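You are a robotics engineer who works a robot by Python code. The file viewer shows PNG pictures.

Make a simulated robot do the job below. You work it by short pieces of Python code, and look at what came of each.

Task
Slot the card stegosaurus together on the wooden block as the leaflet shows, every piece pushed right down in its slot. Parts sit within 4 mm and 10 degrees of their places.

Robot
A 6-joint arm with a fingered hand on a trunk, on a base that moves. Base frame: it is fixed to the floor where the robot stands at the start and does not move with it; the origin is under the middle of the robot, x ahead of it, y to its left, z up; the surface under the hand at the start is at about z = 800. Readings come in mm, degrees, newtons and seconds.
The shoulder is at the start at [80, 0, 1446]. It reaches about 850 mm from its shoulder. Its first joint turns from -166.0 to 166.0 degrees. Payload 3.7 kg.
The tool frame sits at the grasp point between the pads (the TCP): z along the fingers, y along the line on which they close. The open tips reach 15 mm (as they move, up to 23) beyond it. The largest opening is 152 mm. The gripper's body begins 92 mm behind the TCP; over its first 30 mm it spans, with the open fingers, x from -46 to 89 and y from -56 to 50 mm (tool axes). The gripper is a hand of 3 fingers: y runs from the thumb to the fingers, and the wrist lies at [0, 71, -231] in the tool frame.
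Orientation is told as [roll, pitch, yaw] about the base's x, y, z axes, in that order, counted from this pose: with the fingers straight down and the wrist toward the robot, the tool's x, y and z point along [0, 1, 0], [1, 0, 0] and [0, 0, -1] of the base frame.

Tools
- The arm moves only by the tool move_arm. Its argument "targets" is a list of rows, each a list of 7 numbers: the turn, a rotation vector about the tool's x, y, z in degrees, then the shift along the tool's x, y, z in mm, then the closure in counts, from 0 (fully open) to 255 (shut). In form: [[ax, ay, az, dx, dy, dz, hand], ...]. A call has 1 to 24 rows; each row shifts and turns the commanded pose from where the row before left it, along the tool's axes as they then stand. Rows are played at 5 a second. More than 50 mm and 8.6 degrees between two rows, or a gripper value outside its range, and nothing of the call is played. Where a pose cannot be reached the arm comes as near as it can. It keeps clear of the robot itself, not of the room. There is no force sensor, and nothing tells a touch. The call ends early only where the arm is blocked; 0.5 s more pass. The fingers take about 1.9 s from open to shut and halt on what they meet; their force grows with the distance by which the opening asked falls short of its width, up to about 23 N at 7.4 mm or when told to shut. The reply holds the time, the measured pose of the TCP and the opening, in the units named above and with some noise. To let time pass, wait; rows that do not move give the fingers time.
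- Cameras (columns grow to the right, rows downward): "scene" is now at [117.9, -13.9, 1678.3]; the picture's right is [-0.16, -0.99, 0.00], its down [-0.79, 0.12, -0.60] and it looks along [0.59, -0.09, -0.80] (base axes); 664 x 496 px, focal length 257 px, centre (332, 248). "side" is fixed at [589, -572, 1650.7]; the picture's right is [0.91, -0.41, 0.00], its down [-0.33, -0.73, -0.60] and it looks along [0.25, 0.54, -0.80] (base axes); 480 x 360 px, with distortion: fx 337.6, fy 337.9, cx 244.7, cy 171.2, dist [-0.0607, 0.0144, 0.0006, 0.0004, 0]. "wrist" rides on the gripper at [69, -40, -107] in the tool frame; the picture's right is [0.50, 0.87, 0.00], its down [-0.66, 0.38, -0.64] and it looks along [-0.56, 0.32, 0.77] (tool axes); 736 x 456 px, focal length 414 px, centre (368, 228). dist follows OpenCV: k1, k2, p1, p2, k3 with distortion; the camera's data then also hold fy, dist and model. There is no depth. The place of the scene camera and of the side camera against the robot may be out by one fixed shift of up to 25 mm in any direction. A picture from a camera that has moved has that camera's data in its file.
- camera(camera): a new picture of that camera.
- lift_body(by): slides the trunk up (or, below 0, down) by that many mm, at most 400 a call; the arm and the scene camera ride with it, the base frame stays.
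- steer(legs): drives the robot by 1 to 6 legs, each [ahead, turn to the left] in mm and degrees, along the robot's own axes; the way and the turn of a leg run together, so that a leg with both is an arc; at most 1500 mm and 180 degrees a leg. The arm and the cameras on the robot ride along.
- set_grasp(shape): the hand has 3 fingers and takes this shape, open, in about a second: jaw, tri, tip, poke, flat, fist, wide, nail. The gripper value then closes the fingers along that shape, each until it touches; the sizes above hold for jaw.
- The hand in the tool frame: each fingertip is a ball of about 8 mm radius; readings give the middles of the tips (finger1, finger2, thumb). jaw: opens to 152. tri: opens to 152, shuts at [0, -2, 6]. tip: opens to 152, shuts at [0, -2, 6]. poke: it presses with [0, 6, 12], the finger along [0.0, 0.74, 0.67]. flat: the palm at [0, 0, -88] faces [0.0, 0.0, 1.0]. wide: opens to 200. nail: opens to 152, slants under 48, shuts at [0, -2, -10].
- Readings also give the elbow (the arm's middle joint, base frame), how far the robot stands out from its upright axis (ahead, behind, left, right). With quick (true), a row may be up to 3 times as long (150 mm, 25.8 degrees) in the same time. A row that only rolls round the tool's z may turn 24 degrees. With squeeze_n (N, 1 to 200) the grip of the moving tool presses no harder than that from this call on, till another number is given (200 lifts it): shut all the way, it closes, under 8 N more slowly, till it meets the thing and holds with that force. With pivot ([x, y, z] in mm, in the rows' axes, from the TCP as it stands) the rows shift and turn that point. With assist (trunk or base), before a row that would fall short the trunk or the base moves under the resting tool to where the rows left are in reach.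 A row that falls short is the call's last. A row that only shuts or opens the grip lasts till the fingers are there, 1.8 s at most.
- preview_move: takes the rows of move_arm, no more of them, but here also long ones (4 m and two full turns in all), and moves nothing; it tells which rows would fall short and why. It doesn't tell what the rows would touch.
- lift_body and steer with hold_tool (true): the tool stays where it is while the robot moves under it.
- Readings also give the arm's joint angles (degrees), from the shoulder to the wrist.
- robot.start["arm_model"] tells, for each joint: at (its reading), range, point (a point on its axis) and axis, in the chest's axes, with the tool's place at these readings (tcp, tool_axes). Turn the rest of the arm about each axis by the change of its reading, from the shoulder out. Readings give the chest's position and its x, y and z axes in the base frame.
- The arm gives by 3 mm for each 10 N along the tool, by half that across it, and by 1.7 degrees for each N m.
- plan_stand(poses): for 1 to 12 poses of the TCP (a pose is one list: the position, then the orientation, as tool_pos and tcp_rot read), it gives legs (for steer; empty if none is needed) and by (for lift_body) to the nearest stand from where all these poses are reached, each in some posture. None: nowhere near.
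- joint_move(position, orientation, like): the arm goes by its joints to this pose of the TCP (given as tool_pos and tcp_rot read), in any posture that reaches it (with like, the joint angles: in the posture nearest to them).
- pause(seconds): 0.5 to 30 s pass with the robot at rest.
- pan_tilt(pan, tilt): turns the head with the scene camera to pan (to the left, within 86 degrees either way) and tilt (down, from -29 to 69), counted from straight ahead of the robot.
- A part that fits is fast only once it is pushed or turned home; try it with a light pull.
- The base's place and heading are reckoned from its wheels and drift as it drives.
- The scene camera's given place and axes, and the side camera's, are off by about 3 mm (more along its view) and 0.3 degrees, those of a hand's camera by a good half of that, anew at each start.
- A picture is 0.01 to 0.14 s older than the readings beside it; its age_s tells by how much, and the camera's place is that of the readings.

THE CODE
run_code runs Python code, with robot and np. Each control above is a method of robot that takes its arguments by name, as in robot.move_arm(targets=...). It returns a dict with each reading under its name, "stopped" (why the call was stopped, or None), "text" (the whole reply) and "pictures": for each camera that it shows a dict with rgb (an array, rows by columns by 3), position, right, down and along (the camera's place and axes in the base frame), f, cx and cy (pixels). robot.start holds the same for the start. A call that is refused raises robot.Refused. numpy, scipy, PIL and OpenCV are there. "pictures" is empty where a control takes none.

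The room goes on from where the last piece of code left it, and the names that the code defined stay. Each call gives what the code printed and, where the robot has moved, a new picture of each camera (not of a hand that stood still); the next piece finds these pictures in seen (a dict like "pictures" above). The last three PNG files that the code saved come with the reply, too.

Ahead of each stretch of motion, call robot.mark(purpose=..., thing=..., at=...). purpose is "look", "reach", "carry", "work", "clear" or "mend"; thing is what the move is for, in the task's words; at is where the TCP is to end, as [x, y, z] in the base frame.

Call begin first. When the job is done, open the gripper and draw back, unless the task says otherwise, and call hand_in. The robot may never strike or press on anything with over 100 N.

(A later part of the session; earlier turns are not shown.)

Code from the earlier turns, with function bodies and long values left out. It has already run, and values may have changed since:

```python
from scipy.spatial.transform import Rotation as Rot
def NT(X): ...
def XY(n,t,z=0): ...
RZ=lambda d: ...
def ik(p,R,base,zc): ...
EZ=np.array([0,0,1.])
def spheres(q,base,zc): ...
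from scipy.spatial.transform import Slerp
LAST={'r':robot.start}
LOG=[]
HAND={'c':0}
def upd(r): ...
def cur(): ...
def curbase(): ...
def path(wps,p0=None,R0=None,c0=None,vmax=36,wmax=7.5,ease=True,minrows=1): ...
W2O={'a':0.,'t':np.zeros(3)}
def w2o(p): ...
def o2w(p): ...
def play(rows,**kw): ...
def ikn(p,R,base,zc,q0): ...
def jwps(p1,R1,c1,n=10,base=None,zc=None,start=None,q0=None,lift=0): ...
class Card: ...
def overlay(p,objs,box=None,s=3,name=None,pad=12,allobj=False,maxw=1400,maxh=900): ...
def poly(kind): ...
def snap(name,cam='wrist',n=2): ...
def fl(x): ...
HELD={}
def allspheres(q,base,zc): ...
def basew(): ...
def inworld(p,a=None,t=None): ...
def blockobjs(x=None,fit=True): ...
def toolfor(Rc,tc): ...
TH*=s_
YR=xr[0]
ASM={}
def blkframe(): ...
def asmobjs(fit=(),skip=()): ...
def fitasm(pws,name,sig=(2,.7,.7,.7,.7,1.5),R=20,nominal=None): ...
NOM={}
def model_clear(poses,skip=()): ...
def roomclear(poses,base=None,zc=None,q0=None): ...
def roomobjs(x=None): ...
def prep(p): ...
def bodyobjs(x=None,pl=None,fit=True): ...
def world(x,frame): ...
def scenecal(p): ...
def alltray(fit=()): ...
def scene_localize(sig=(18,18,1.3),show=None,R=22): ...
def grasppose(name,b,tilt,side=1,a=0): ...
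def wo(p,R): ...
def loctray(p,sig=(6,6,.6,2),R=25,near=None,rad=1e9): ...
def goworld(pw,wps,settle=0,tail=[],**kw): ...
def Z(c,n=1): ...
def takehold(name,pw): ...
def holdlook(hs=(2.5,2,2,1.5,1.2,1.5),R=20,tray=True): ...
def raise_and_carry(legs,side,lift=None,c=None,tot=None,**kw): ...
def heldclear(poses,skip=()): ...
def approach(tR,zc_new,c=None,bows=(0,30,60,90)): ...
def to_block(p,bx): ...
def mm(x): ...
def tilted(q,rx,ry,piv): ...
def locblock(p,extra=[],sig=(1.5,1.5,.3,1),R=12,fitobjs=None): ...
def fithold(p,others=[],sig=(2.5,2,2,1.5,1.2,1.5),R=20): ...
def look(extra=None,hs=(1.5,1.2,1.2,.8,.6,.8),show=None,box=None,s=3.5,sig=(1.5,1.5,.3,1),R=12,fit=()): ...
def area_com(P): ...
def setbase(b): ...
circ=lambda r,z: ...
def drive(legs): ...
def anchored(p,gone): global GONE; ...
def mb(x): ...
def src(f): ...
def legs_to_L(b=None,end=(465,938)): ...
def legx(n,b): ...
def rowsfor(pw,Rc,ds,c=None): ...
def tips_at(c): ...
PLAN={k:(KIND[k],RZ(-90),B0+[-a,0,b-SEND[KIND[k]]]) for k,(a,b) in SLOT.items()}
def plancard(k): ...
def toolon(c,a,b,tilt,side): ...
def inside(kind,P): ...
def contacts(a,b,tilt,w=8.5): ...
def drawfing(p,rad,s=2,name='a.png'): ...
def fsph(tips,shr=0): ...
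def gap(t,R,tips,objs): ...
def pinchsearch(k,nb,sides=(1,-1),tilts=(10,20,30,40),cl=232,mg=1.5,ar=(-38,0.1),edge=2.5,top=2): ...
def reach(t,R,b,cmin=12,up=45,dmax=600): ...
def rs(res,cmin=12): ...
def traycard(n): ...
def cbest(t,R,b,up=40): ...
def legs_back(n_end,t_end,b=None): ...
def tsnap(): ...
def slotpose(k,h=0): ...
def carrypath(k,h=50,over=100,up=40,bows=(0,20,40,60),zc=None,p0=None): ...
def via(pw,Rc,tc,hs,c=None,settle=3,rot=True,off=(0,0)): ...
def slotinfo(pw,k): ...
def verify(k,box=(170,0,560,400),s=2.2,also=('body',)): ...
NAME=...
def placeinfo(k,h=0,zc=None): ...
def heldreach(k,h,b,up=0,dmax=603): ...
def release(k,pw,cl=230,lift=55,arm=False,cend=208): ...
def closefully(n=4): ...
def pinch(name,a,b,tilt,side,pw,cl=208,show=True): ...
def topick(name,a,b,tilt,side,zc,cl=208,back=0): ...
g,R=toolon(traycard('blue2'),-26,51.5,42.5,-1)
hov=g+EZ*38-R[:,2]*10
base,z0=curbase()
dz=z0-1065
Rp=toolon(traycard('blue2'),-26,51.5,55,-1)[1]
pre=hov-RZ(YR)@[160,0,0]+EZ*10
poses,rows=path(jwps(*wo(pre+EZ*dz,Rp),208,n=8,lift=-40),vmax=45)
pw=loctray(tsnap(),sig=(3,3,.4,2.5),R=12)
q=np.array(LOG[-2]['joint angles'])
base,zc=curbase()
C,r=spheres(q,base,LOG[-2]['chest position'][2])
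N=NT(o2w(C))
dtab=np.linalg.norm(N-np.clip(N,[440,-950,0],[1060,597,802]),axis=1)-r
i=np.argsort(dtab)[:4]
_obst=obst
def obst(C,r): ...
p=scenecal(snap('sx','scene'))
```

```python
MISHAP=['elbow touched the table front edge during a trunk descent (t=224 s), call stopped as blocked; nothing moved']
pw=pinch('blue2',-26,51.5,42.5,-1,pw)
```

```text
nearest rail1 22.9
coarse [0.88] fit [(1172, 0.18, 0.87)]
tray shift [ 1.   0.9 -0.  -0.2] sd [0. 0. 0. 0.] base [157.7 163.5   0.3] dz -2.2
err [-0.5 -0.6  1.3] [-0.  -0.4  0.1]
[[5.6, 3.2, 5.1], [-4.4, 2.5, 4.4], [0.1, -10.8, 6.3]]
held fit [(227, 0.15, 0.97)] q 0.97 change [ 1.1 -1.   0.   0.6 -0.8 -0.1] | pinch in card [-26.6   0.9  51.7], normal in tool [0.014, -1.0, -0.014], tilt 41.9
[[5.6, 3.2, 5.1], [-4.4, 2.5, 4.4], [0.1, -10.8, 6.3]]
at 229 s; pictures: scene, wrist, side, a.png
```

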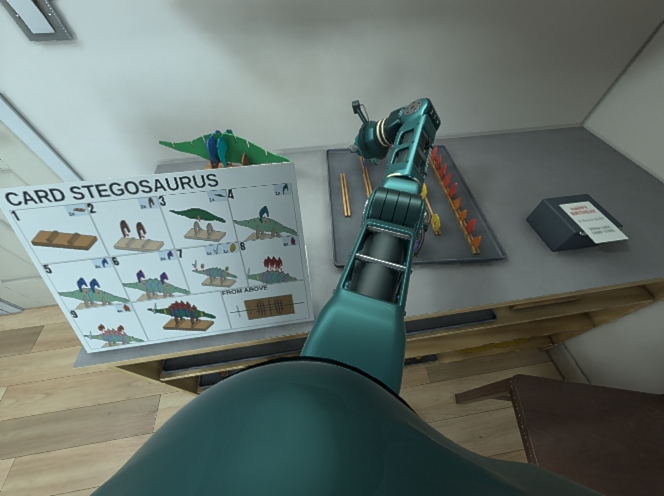

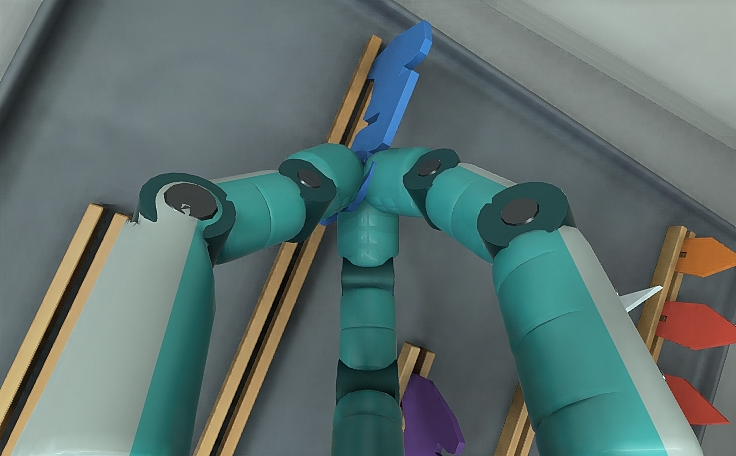

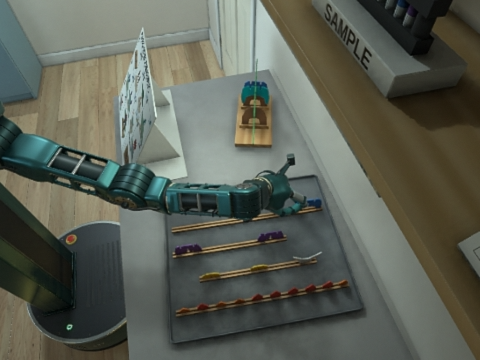

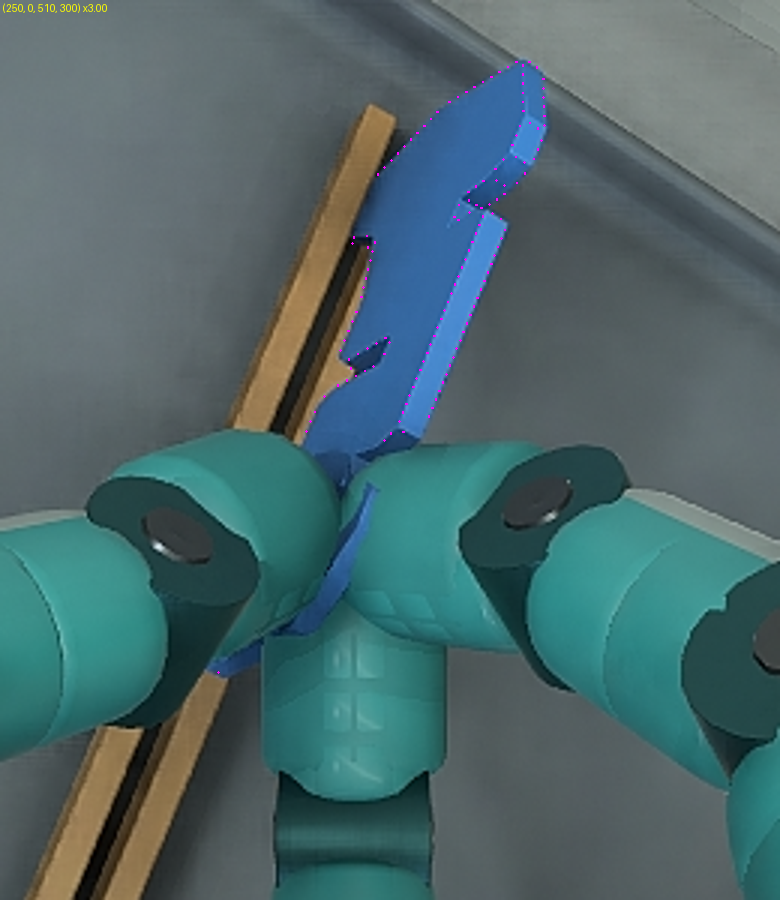

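```python
K='blueH'; base,z0=curbase(); t0,R0=cur(); q0=np.array(LAST['r']['joint angles']); ZT=1462
print(rs(heldreach(K,8,basew()),20))
for back,up in [(100,30),(120,25),(135,20)]:
    pre=t0-RZ(YR+W2O['a'])@[back,0,0]+EZ*up
    poses,rows=path([(t0+EZ*14,R0,253),(t0+EZ*up-RZ(YR+W2O['a'])@[25,0,0],R0,253),(pre,R0,253)],vmax=35)
    try:
        q=ikn(pre,R0,base,z0,q0); w2={}
        for zc in np.linspace(z0,ZT,12):
            for k,v in obst(*allspheres(q,base,zc)).items(): w2[k]=min(w2.get(k,999),round(v))
        print(back,up,roomclear(poses),q.round(),w2,len(rows))
    except Exception as ex: print(back,ex)
```

```text
c44@1470(1420-1470 m52)
100 30 {'leaf': 81, 'wall': 61, 'shelf': 273, 'handle': 778, 'table': 10} [  33.   54.    0.   81.   57. -106.   79.] {'leaf': 83, 'wall': 161, 'shelf': -3, 'handle': 785, 'table': 10} 5
120 25 {'leaf': 80, 'wall': 62, 'shelf': 280, 'handle': 778, 'table': -4} [  34.   51.    0.   87.   59. -108.   81.] {'leaf': 84, 'wall': 181, 'shelf': 17, 'handle': 788, 'table': -4} 5
135 20 {'leaf': 79, 'wall': 61, 'shelf': 282, 'handle': 778, 'table': -14} [  35.   48.    0.   91.   60. -110.   82.] {'leaf': 85, 'wall': 196, 'shelf': 32, 'handle': 791, 'table': -14} 6
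at 229 s; pictures: none, as the robot has not moved
```

```python
Rc,tc=slotpose(K); robot.mark(purpose='carry',thing='blue rib',at=fl(toolfor(Rc,tc)[0]))
def liftsafe(by,lim=25):
    base,z0=curbase(); q=np.array(LAST['r']['joint angles']); w2={}
    for zc in np.linspace(z0,z0+by,12)[1:]:
        for k,v in obst(*allspheres(q,base,zc)).items(): w2[k]=min(w2.get(k,999),round(v))
    print('trunk',round(z0),'by',round(by),w2); assert min(w2.values())>=lim
    r=upd(robot.lift_body(by=float(by))); assert not r.get('stopped')
liftsafe(270); pw=holdlook(hs=(4,4,3,1.5,1.5,1.5)); print(LAST['r']['fingertips'])
print(rs(heldreach(K,8,basew()),20))
for h in (4,8,12): placeinfo(K,h,zc=1460)
```

```text
trunk 1075 by 270 {'leaf': 85, 'wall': 60, 'shelf': 47, 'handle': 775, 'table': 105}
held fit [(234, 0.19, 0.97)] q 0.97 change [-0.7  0.3 -0.5 -0.  -0.1  0.2] | pinch in card [-26.6   0.9  51.5], normal in tool [0.012, -1.0, 0.001], tilt 42.1
[[5.6, 3.2, 5.1], [-4.4, 2.5, 4.4], [0.1, -10.8, 6.3]]
c42@1470(1430-1470 m49)
h 4 reach 594 [-14.  38.   0.  38.  36. -27.  81.] {'leaf': 35, 'wall': 161, 'shelf': 233, 'handle': 422, 'table': 164} open {'body': 6.6, 'teal': -0.7} shut {'teal': 1.5}
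h 8 reach 592 [-14.  38.   0.  40.  34. -28.  83.] {'leaf': 36, 'wall': 161, 'shelf': 230, 'handle': 422, 'table': 168} open {'body': 7.4, 'teal': 1.5} shut {'teal': 3.8}
h 12 reach 589 [-14.  37.   0.  42.  33. -30.  84.] {'leaf': 38, 'wall': 161, 'shelf': 226, 'handle': 422, 'table': 172} open {'body': 9.1, 'teal': 3.8} shut {'teal': 6.2}
at 233 s; pictures: scene, wrist, side
```

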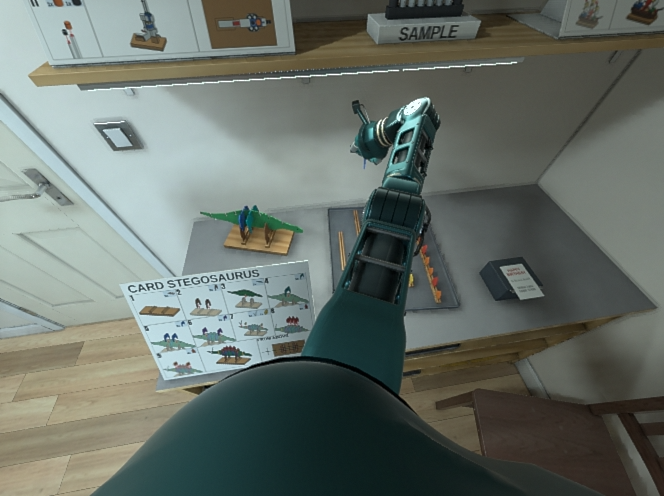

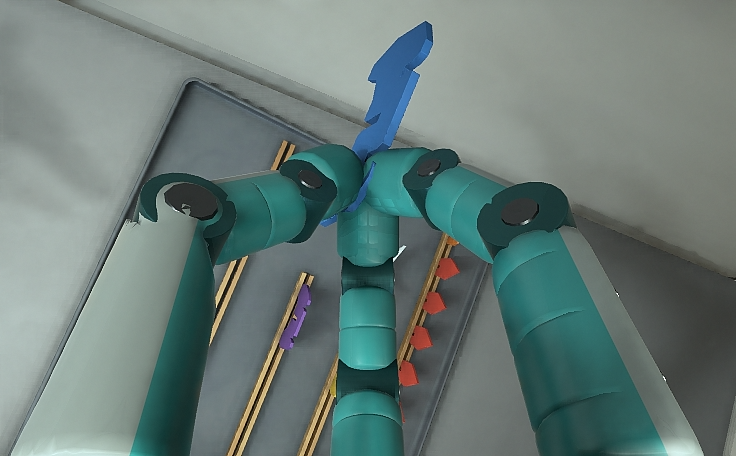

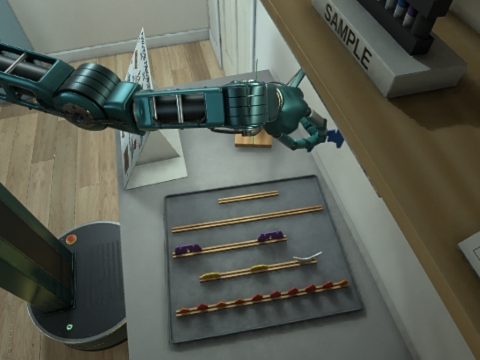

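```python
base,z0=curbase(); t0,R0=cur(); tb,Rb=toolfor(*slotpose(K,62))
Rm=Slerp([0,1],Rot.from_matrix(np.array([R0,Rb])))(0.4).as_matrix(); pm=w2o(XY(880,30)+EZ*950)
poses,rows=path(jwps(pm,Rm,253,n=6),vmax=42); w=roomclear(poses); print(w,heldclear(poses).min()); assert min(w.values())>30
play(rows); liftsafe(1464-z0)
cp=carrypath(K,h=62,over=100,up=0,bows=(0,20))
c0=[c for c in cp if c[0]>30 and c[3]['held']>15][0]
play(c0[2]+Z(253,2))
pw=look(fit=('all',),sig=(5,5,.5,3),hs=(2.5,3,2.5,1,1,1),R=20,show='a.png',box=(200,0,560,400),s=2.2); m,r=slotinfo(pw,K); print(basew())
```

```text
{'leaf': 74, 'wall': 61, 'shelf': 61, 'handle': 690, 'table': 166} 124.60324887103863
trunk 1342 by 122 {'leaf': 76, 'wall': 108, 'shelf': 126, 'handle': 687, 'table': 178}
0 {'leaf': 69, 'wall': 100, 'shelf': 123, 'handle': 422, 'table': 222, 'model': 44, 'held': 42, 'd': 565} 9
20 {'leaf': 69, 'wall': 100, 'shelf': 109, 'handle': 422, 'table': 222, 'model': 44, 'held': 46, 'd': 565} 9
block fit [(1045, 0.21, 0.98)] shift [-0.8 -4.  -0.4  2.2  0.1 -0.4]
held fit [(236, 0.1, 0.97)] q 0.97 change [-0.9 -0.1 -0.7  0.1  0.1 -0. ] | pinch in card [-26.7   0.9  51.5], normal in tool [0.009, -1.0, 0.021], tilt 42.0
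blueH at slot (along,across,height) [-2.6  7.4 58.5] rot [-0.8 -0.8 -0.2]
[158.7 161.5   0.7]
at 239 s; pictures: scene, wrist, side, a.png
```

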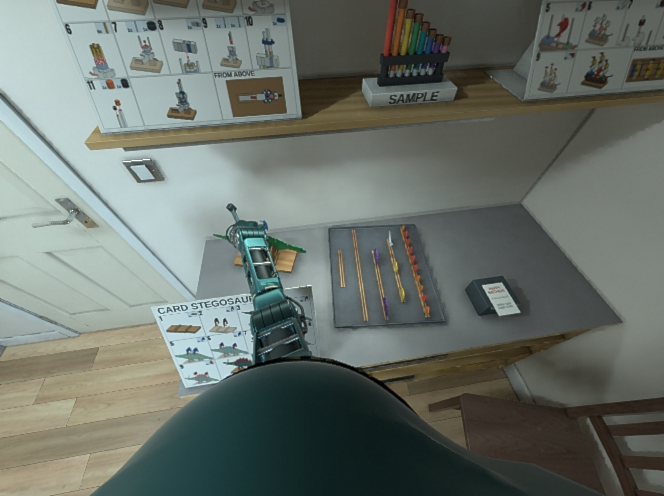

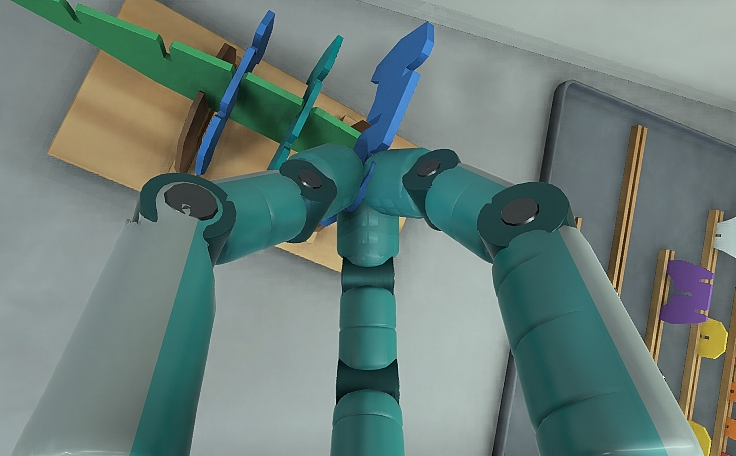

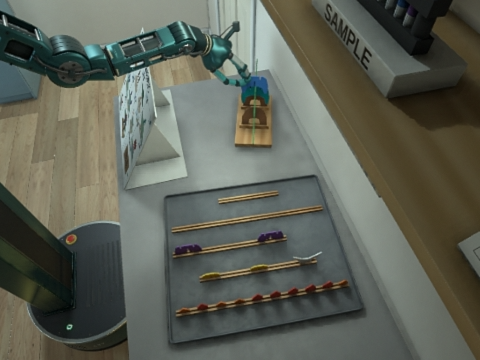

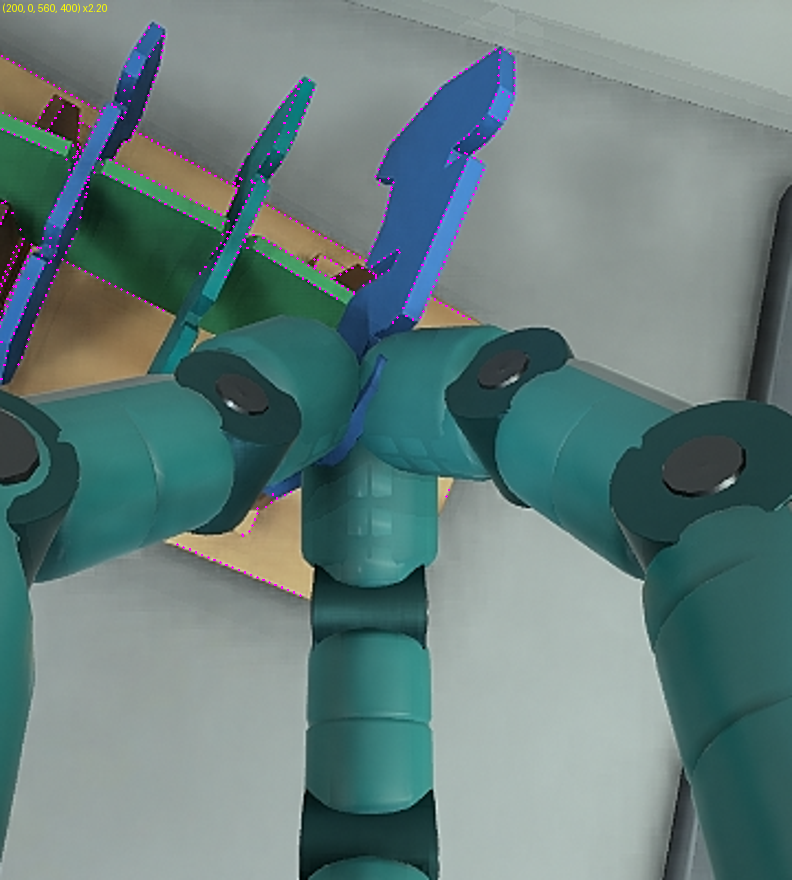

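```python
fitasm([pw],'body',sig=(1,.3,.3,1.5,.4,.3),R=6); fitasm([pw],'teal',sig=(1.5,1,2,.4,.4,.3),R=6)
Rc,tc=slotpose(K); via(pw,Rc,tc,[55,46,35,25])
pw=look(fit=('all',),hs=(1.5,1.5,1.2,.8,.6,.8),show='a.png',box=(270,0,500,260),s=3.4); m,r=slotinfo(pw,K)
for h in (6,8,10,12): placeinfo(K,h)
```

```text
coarse [0.97] fit [(471, 0.11, 0.98)]
body change [ 0.1  0.   0.  -0.   0.1  0.2] sd [0.  0.1 0.  0.1 0.1 0.2] -> at [-0.3  0.1 53.5] rot [ 0.3 -0.2 -0. ] off [-0.  -0.1  0.4]
coarse [0.95] fit [(137, 0.09, 0.95)]
teal change [ 0.1 -0.2  0.1  0.3  0.   0.1] sd [0.1 0.3 0.1 0.3 0.1 0.3] -> at [ 0.1  0.2 65.2] rot [ 0.4 -0.2 -1.8] off [ 0.4  0.  -0.4]
block fit [(1083, 0.27, 0.96)] shift [ 0.2  0.1  0.1  0.9  0.  -0.6]
held fit [(226, 0.1, 0.98)] q 0.98 change [-0.1  0.1 -0.1 -0.1  0.1  0.1] | pinch in card [-26.6   0.8  51.4], normal in tool [0.01, -1.0, 0.023], tilt 42.1
blueH at slot (along,across,height) [ 0.8 -3.4 25.2] rot [ 0.2 -0.  -0.4]
h 6 reach 593 [-13.  38.   0.  39.  39. -28.  78.] {'leaf': 34, 'wall': 161, 'shelf': 234, 'handle': 423, 'table': 166} open {'body': 6.8, 'teal': 1.1} shut {'teal': 3.2}
h 8 reach 592 [-13.  37.   0.  40.  38. -28.  79.] {'leaf': 35, 'wall': 161, 'shelf': 232, 'handle': 423, 'table': 168} open {'body': 7.3, 'teal': 2.0} shut {'teal': 4.4}
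h 10 reach 591 [-13.  37.   0.  41.  37. -29.  80.] {'leaf': 36, 'wall': 161, 'shelf': 230, 'handle': 423, 'table': 170} open {'body': 8.0, 'teal': 3.2} shut {'teal': 5.7}
h 12 reach 590 [-13.  37.   0.  41.  37. -29.  80.] {'leaf': 37, 'wall': 161, 'shelf': 228, 'handle': 423, 'table': 172} open {'body': 8.9, 'teal': 4.4} shut {'teal': 6.7}
at 241 s; pictures: scene, wrist, side, a.png
```

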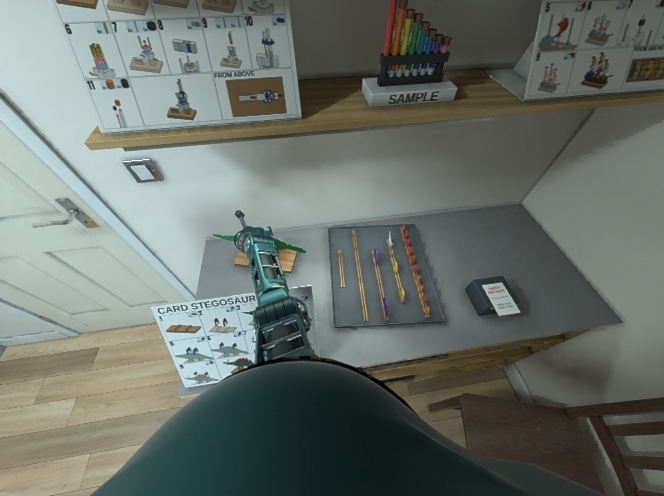

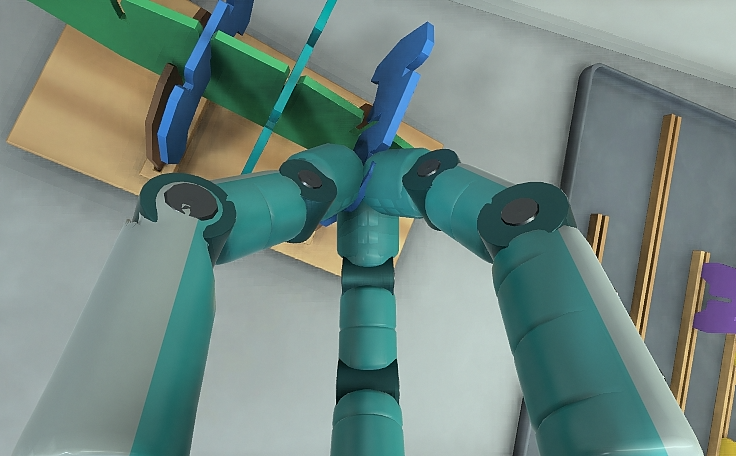

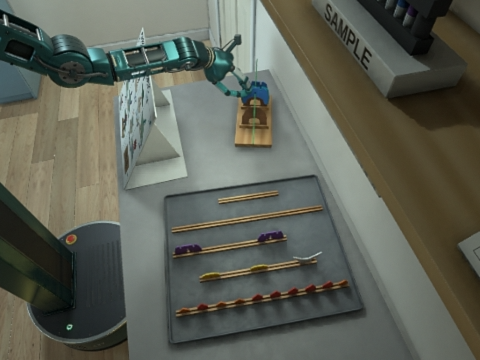

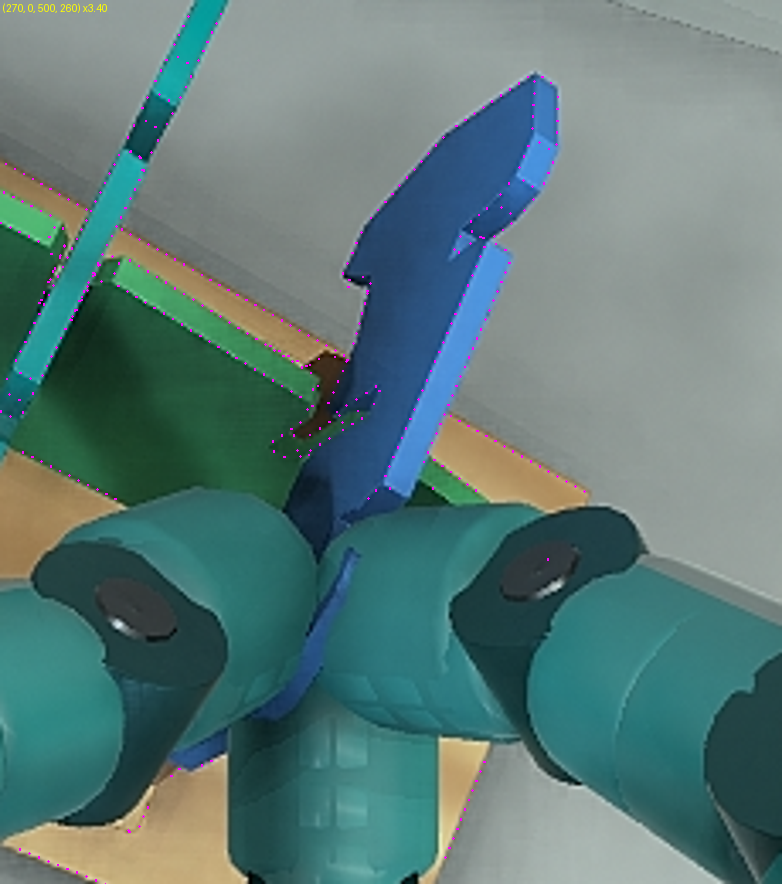

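```python
play(rowsfor(pw,Rc,[(-m[0]*.8,-m[1],-2)])+Z(253,3))
pw=look(fit=('all',),hs=(1.5,1.5,1.2,.8,.6,.8)); m,r=slotinfo(pw,K)
if np.abs(m[:2]).max()<1.3:
    play(rowsfor(pw,Rc,[(-m[0]*.7,-m[1]*.7,-2.5),(0,0,-4),(0,0,-4),(0,0,-(m[2]-10.5-9.5))])+Z(253,3))
    pw=look(fit=('all',),hs=(1.5,1.5,1.2,.8,.6,.8),show='a.png',box=(270,0,500,260),s=3.4); m,r=slotinfo(pw,K)
    print(gap(*pw['tool'],tips_at(232),asmobjs()))
```

```text
block fit [(1100, 0.18, 0.97)] shift [ 0.4  0.2 -0.1 -0.9  0.2 -0.3]
held fit [(220, 0.11, 0.98)] q 0.98 change [-0.   0.  -0.  -0.2  0.1  0.3] | pinch in card [-26.5   0.7  51.1], normal in tool [0.01, -1.0, 0.023], tilt 42.2
blueH at slot (along,across,height) [-0.1  0.5 23.8] rot [ 0.1  0.2 -0.4]
block fit [(1066, 0.19, 0.96)] shift [-0.8 -0.5 -0.   0.5  0.2 -0.3]
held fit [(208, 0.1, 0.98)] q 0.98 change [-0.1 -0.   0.  -0.1  0.   0. ] | pinch in card [-26.4   0.7  51. ], normal in tool [0.009, -1.0, 0.024], tilt 42.2
blueH at slot (along,across,height) [ 0.5 -0.2 10.4] rot [ 0.1  0.2 -0.4]
{'legT': 66.9, 'legH': 32.3, 'body': 7.5, 'teal': 3.2, 'blueT': 28.6}
at 243 s; pictures: scene, wrist, side, a.png
```

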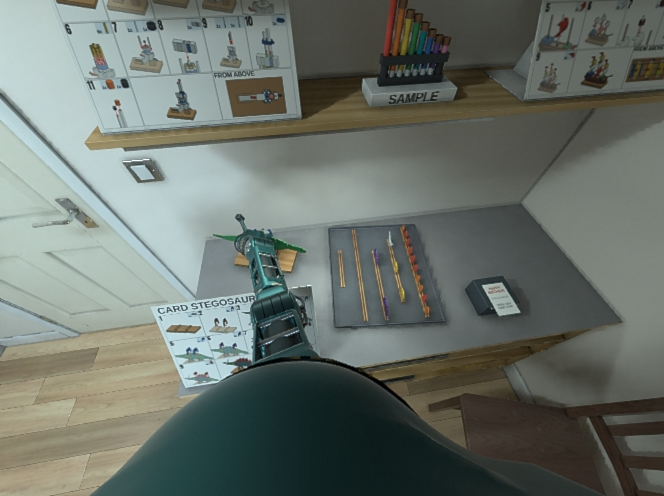

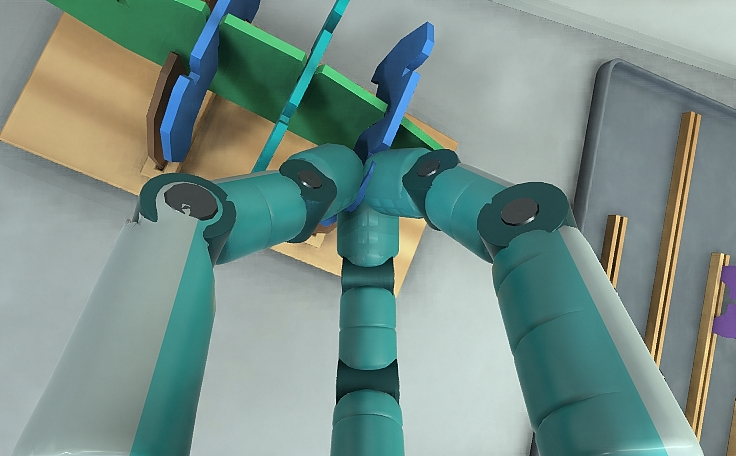

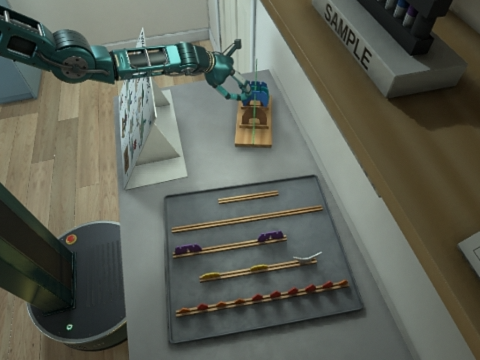

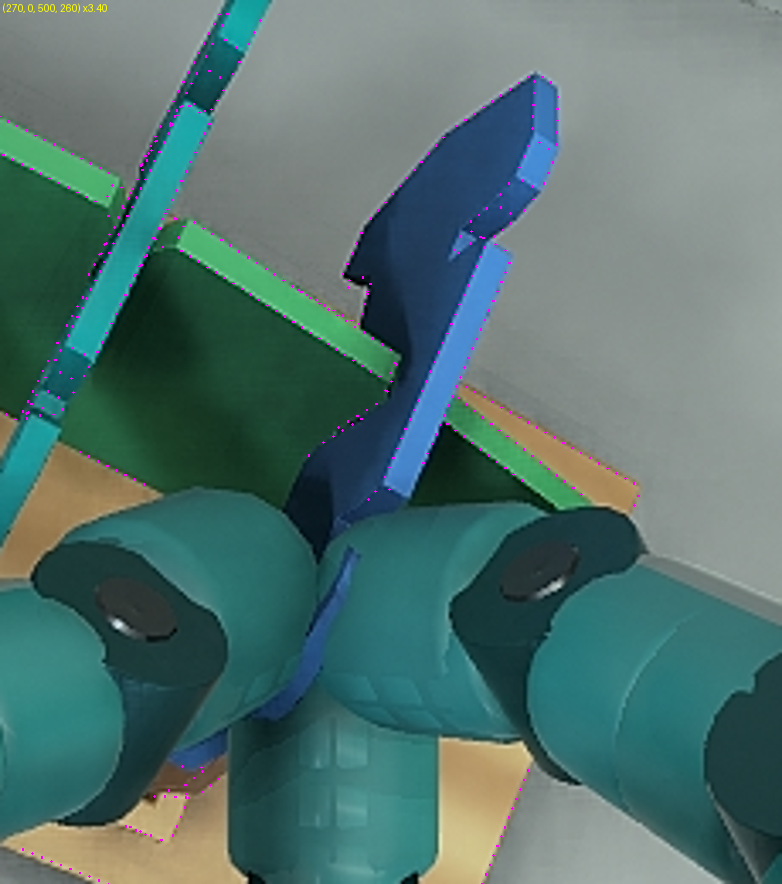

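```python
def letgo(k,cl=231):
    Rc,tc=slotpose(k); robot.mark(purpose='clear',thing=NAME[PLAN[k][0]],at=fl(cur()[0]+EZ*55))
    play(Z(240)+Z(cl)+Z(cl,2)); print('open',LAST['r']['fingertips'])
    Rb,tb=blkframe(); ASM[k]=(PLAN[k][0],Rb.T@Rc,Rb.T@(tc-tb)); NOM[k]=PLAN[k][1:]; HELD.clear()
def rise(pw,Rc,lift=55,cl=None,cend=208,out=0):
    cl=HAND['c'] if cl is None else cl; tp=np.array(LAST['r']['fingertips']); assert tp[2,1]<-13.3 and tp[:2,1].min()>5.3,'not open'
    rows=[]
    for i,u in enumerate(np.array([.15,.3,.35,.2])*lift): rows+=rowsfor(pw,Rc,[(-out*u,0,u)],c=cl if i<3 else cend)
    play(rows+Z(cend,2))
letgo(K); pw=verify(K,box=(230,0,500,300),s=3,also=('body','teal'))
```

```text
open [[12.7, 7.1, 6.1], [-12.7, 6.7, 5.9], [0.2, -14.9, 6.2]]
block fit [(1090, 0.22, 0.94)] shift [ 0.2 -0.   0.  -0.1  0.1 -0.3]
coarse [0.94] fit [(215, 0.14, 0.98)]
blueH change [ 0.7  0.2 -2.2  0.3  0.1 -0.1] sd [0.1 0.1 0.1 0.1 0.1 0.2] -> at [-29.7  -0.1  68.2] rot [ 0.5 -0.1 -2.2] off [ 0.2 -0.3  0.2]
coarse [0.96] fit [(384, 0.09, 0.96)]
body change [-0.   0.   0.   0.2  0.  -0.2] sd [0.  0.1 0.  0.2 0.1 0.1] -> at [-0.5  0.1 53.3] rot [ 0.3 -0.2  0. ] off [-0.2 -0.1  0.2]
coarse [0.96] fit [(179, 0.14, 0.93)]
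teal change [ 0.1 -0.   0.1 -0.   0.1  0.1] sd [0.1 0.3 0.1 0.3 0.1 0.2] -> at [ 0.2  0.2 65.2] rot [ 0.4 -0.2 -1.7] off [ 0.5  0.  -0.4]
at 245 s; pictures: scene, wrist, side, a.png
```

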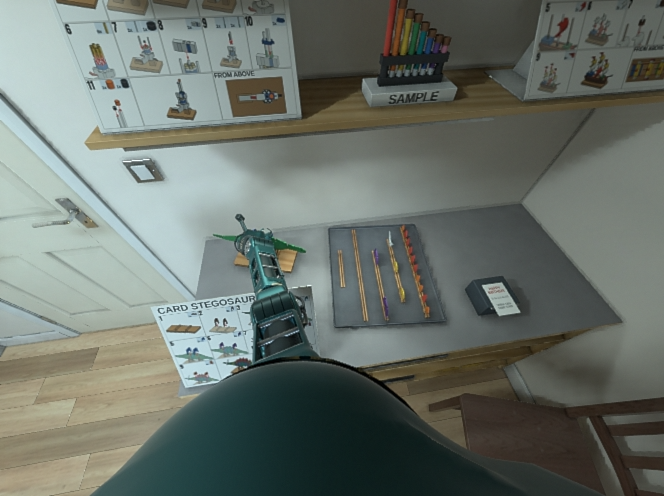

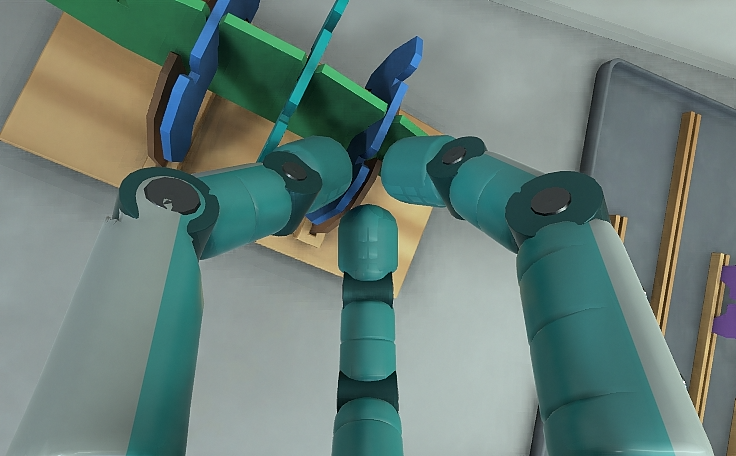

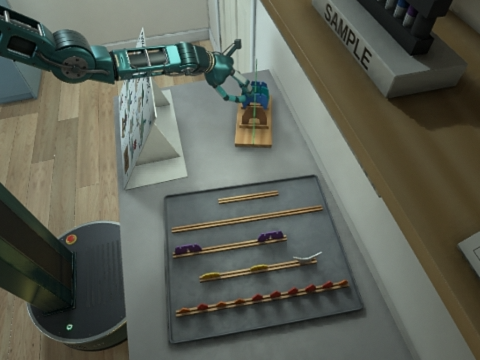

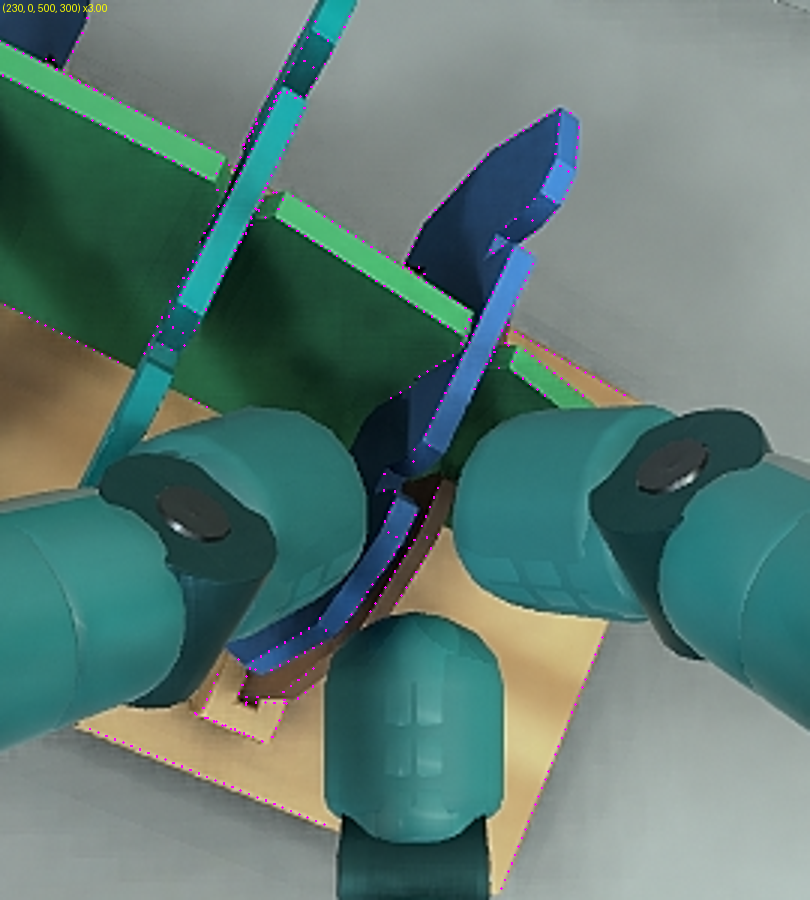

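```python
rise(pw,Rc,lift=50)
def hfor(k,a,b,tilt,side,cl=233,mg=1.5,objs=None):
    Rc,tc=slotpose(k); c=Card(poly(PLAN[k][0]),TH,Rc,tc); t,R=toolon(c,a,b,tilt,side); t=t-R[:,1]*0.7; objs=asmobjs() if objs is None else objs
    for h in np.arange(0,40,1.):
        g=gap(t+EZ*h,R,tips_at(cl),objs)
        if min(g.values())>=mg: return h,min(g,key=g.get)
K='purH'
for a,b,tl in [(-20,45,30),(-19,46,25),(-17,47,20),(-14,48,15),(-21,44,35),(-10,48,15),(-20,43,30)]: print(a,b,tl,hfor(K,a,b,tl,-1),inside('pur',contacts(a,b,tl,8)).round(1))
bb=basew()
for tl in (20,25,30):
    t,R=toolon(plancard(K),-19,45,tl,-1); print(tl,rs(reach(*toolon(traycard('pur2'),-19,45,tl,-1),bb,up=0,dmax=598),25),rs(reach(t+EZ*14,R,bb,up=0),25))
```

```text
-20 45 30 (np.float64(13.0), 'blueH') [2.6 7.3 3.8]
-19 46 25 (np.float64(12.0), 'blueH') [2.9 6.8 3.4]
-17 47 20 (np.float64(12.0), 'body') [3.8 5.8 3. ]
-14 48 15 (np.float64(13.0), 'body') [5.3 4.8 2.7]
-21 44 35 (np.float64(13.0), 'blueH') [2.4 6.9 4.2]
-10 48 15 (np.float64(20.0), 'body') [6.8 4.8 2.7]
-20 43 30 (np.float64(15.0), 'blueH') [3.1 8.3 5.8]
20 c95@1050(1050-1100 m8) c77@1420(1360-1420 m48)
25 c91@1200(1070-1200 m17) c73@1440(1370-1440 m52)
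30 c86@1250(1070-1250 m24) c68@1460(1390-1460 m56)
at 246 s; pictures: scene, wrist, side
```

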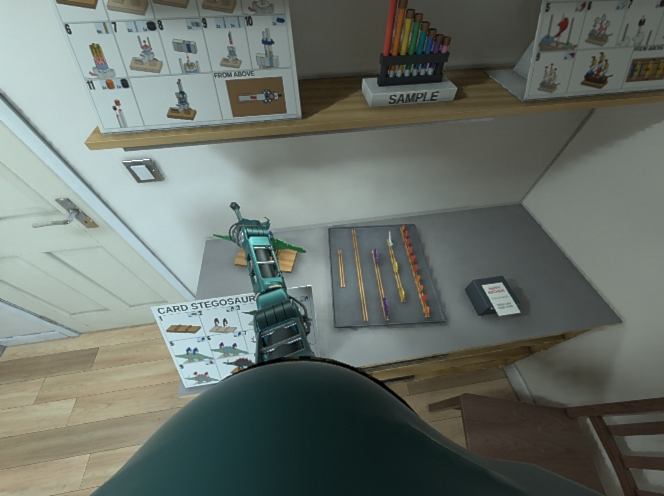

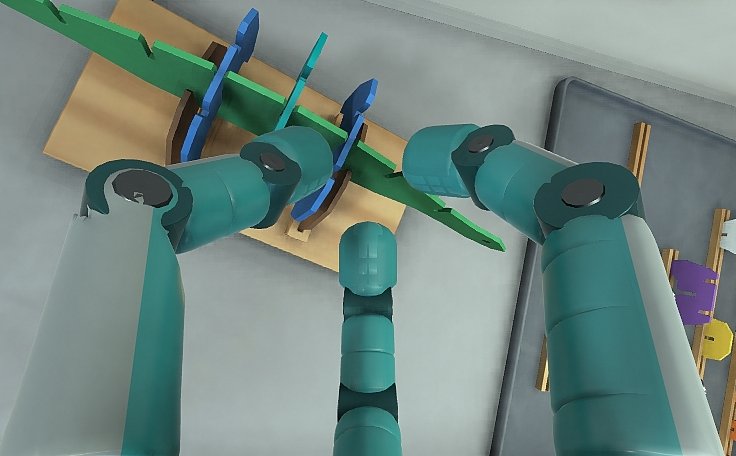

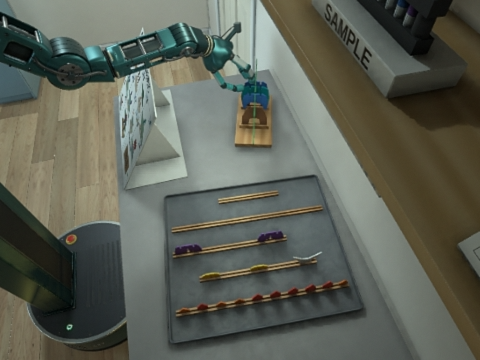

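```python
pw=topick('pur2',-19.5,45,29,-1,1232)
overlay(pw,alltray(('all','rails')),box=(0,0,736,456),s=1.3,name='b.png')
pw=pinch('pur2',-19.5,45,29,-1,pw)
```

```text
reach at pinch 594
approach {'leaf': 73, 'wall': 128, 'shelf': 75, 'handle': 439, 'table': 225, 'model': 41} bow 0 end [  38.   56.    0.   50.   49. -102.   60.] {'leaf': 145, 'wall': 221, 'shelf': 257, 'handle': 855, 'table': 134}
coarse [0.9, 0.83] fit [(2006, 0.17, 0.96)]
tray shift [ 3.5  1.9  0.4 -2.3] sd [0. 0. 0. 0.] base [157.7 164.6   0.3] dz -1.9
hover err [-2.6 -3.   3.8]
nearest rail3 20.3
coarse [0.9] fit [(2118, 0.19, 0.94)]
tray shift [ 0.7  0.2 -0.1  1.5] sd [0. 0. 0. 0.] base [156.2 163.1   0.3] dz -0.4
err [ 0.3 -0.3 -1. ] [ 0.4 -0.2  0.3]
[[4.8, 2.9, 4.8], [-5.5, 3.0, 5.4], [0.1, -10.4, 7.4]]
held fit [(170, 0.13, 0.96)] q 0.96 change [-0.9 -0.1 -0.  -0.  -0.7  1. ] | pinch in card [-19.5   0.7  44. ], normal in tool [-0.002, -1.0, 0.007], tilt 29.1
[[4.8, 2.9, 4.8], [-5.5, 3.0, 5.4], [0.1, -10.4, 7.4]]
at 255 s; pictures: scene, wrist, side, b.png, a.png
```

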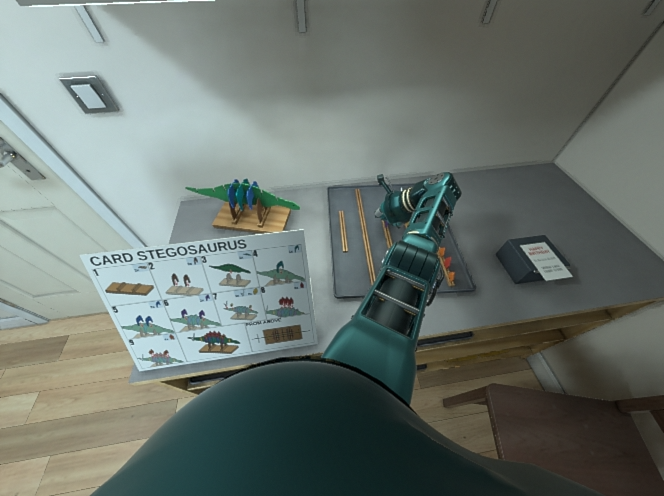

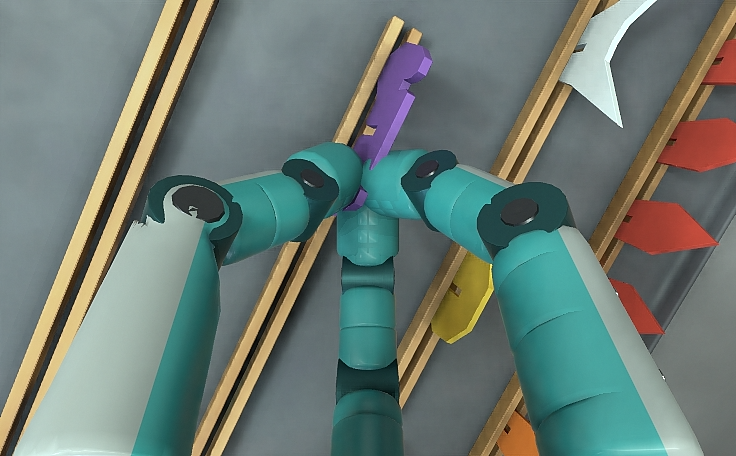

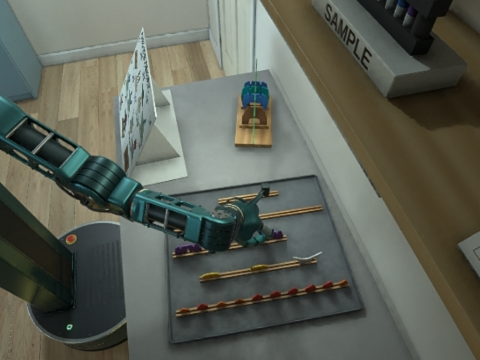

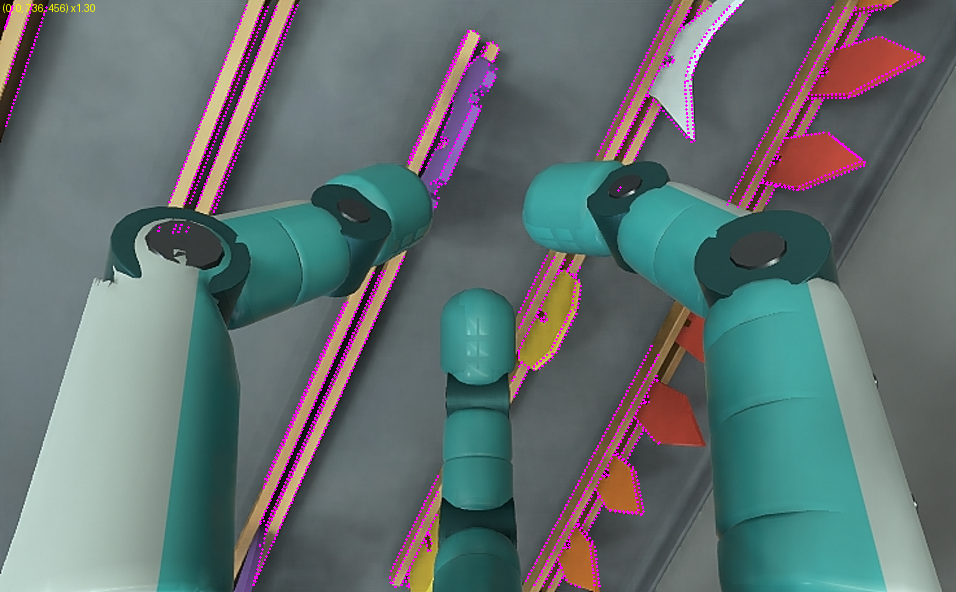

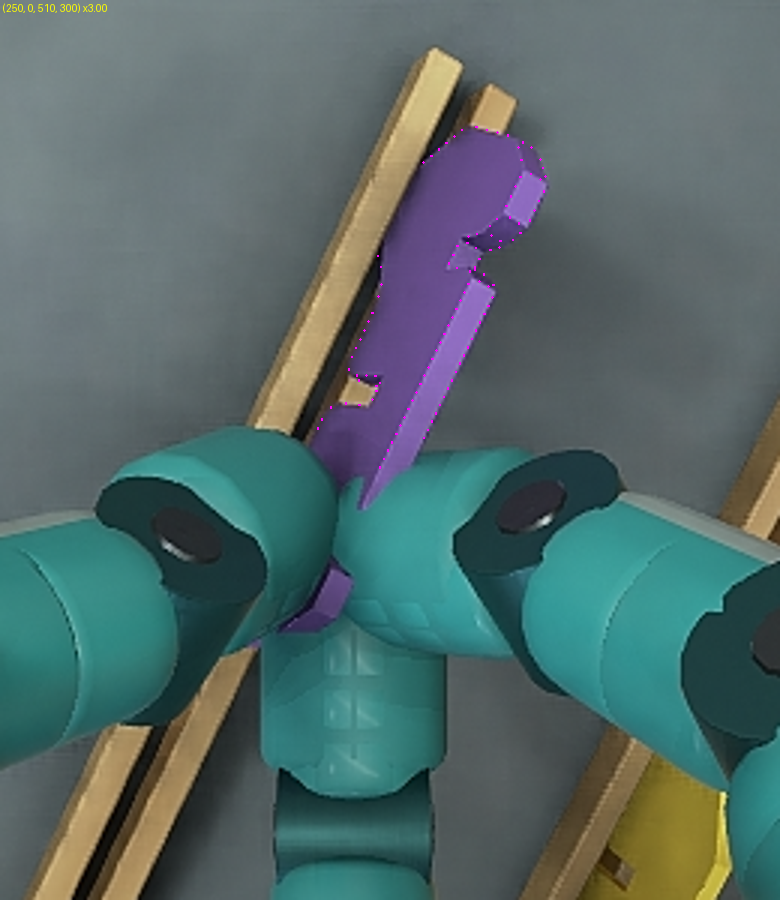

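```python
Rc,tc=slotpose(K); robot.mark(purpose='carry',thing='purple rib',at=fl(toolfor(Rc,tc)[0]))
liftsafe(1438-curbase()[1]); pw=holdlook(hs=(4,4,3,1.5,1.5,1.5)); print(LAST['r']['fingertips'])
for h in (12,14,16): placeinfo(K,h)
W2O['t']=W2O['t']+np.array([-1.5,-3,2.5])
cp=carrypath(K,h=60,over=95,up=0,bows=(0,20))
c0=[c for c in cp if c[0]>30 and c[3]['held']>15][0]
play(c0[2]+Z(253,4))
pw=look(fit=('all',),sig=(5,5,.5,3),hs=(2.5,3,2.5,1,1,1),R=20,show='a.png',box=(200,0,560,400),s=2.2); m,r=slotinfo(pw,K); print(basew())
```

```text
trunk 1232 by 206 {'leaf': 147, 'wall': 194, 'shelf': 130, 'handle': 851, 'table': 106}
held fit [(189, 0.16, 0.97)] q 0.97 change [ 0.1  0.9 -0.7 -0.1  0.2  0.5] | pinch in card [-19.4   0.5  43.6], normal in tool [0.009, -1.0, 0.012], tilt 30.0
[[4.8, 2.9, 4.8], [-5.5, 3.0, 5.4], [0.1, -10.4, 7.4]]
h 12 reach 589 [ -8.  42.   0.  42.  35. -46.  88.] {'leaf': 53, 'wall': 145, 'shelf': 194, 'handle': 454, 'table': 178} open {'body': 2.4, 'blueH': 0.4} shut {'body': 6.1, 'blueH': 2.6}
h 14 reach 588 [ -8.  42.   0.  43.  35. -47.  89.] {'leaf': 54, 'wall': 145, 'shelf': 193, 'handle': 454, 'table': 180} open {'body': 3.9, 'blueH': 1.5} shut {'body': 6.7, 'blueH': 3.7}
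h 16 reach 587 [ -8.  42.   0.  44.  34. -47.  89.] {'leaf': 55, 'wall': 145, 'shelf': 191, 'handle': 454, 'table': 182} open {'body': 5.5, 'blueH': 2.4} shut {'body': 7.5, 'blueH': 4.8}
0 {'leaf': 71, 'wall': 119, 'shelf': 98, 'handle': 453, 'table': 226, 'model': 37, 'held': 41, 'd': 596} 13
20 {'leaf': 71, 'wall': 119, 'shelf': 80, 'handle': 453, 'table': 226, 'model': 37, 'held': 44, 'd': 595} 13
block fit [(1421, 0.26, 0.98)] shift [ 0.  -0.5 -0.1 -2.1  0.1 -0.5]
held fit [(192, 0.1, 0.98)] q 0.98 change [ 0.2 -0.1 -0.1  0.2 -0.3 -0.5] | pinch in card [-19.6   0.8  44. ], normal in tool [0.013, -1.0, 0.01], tilt 29.9
purH at slot (along,across,height) [-1.5 -1.1 60.2] rot [ 0.6 -0.4 -0.2]
[156.7 166.6   0.5]
at 262 s; pictures: scene, wrist, side, a.png
```

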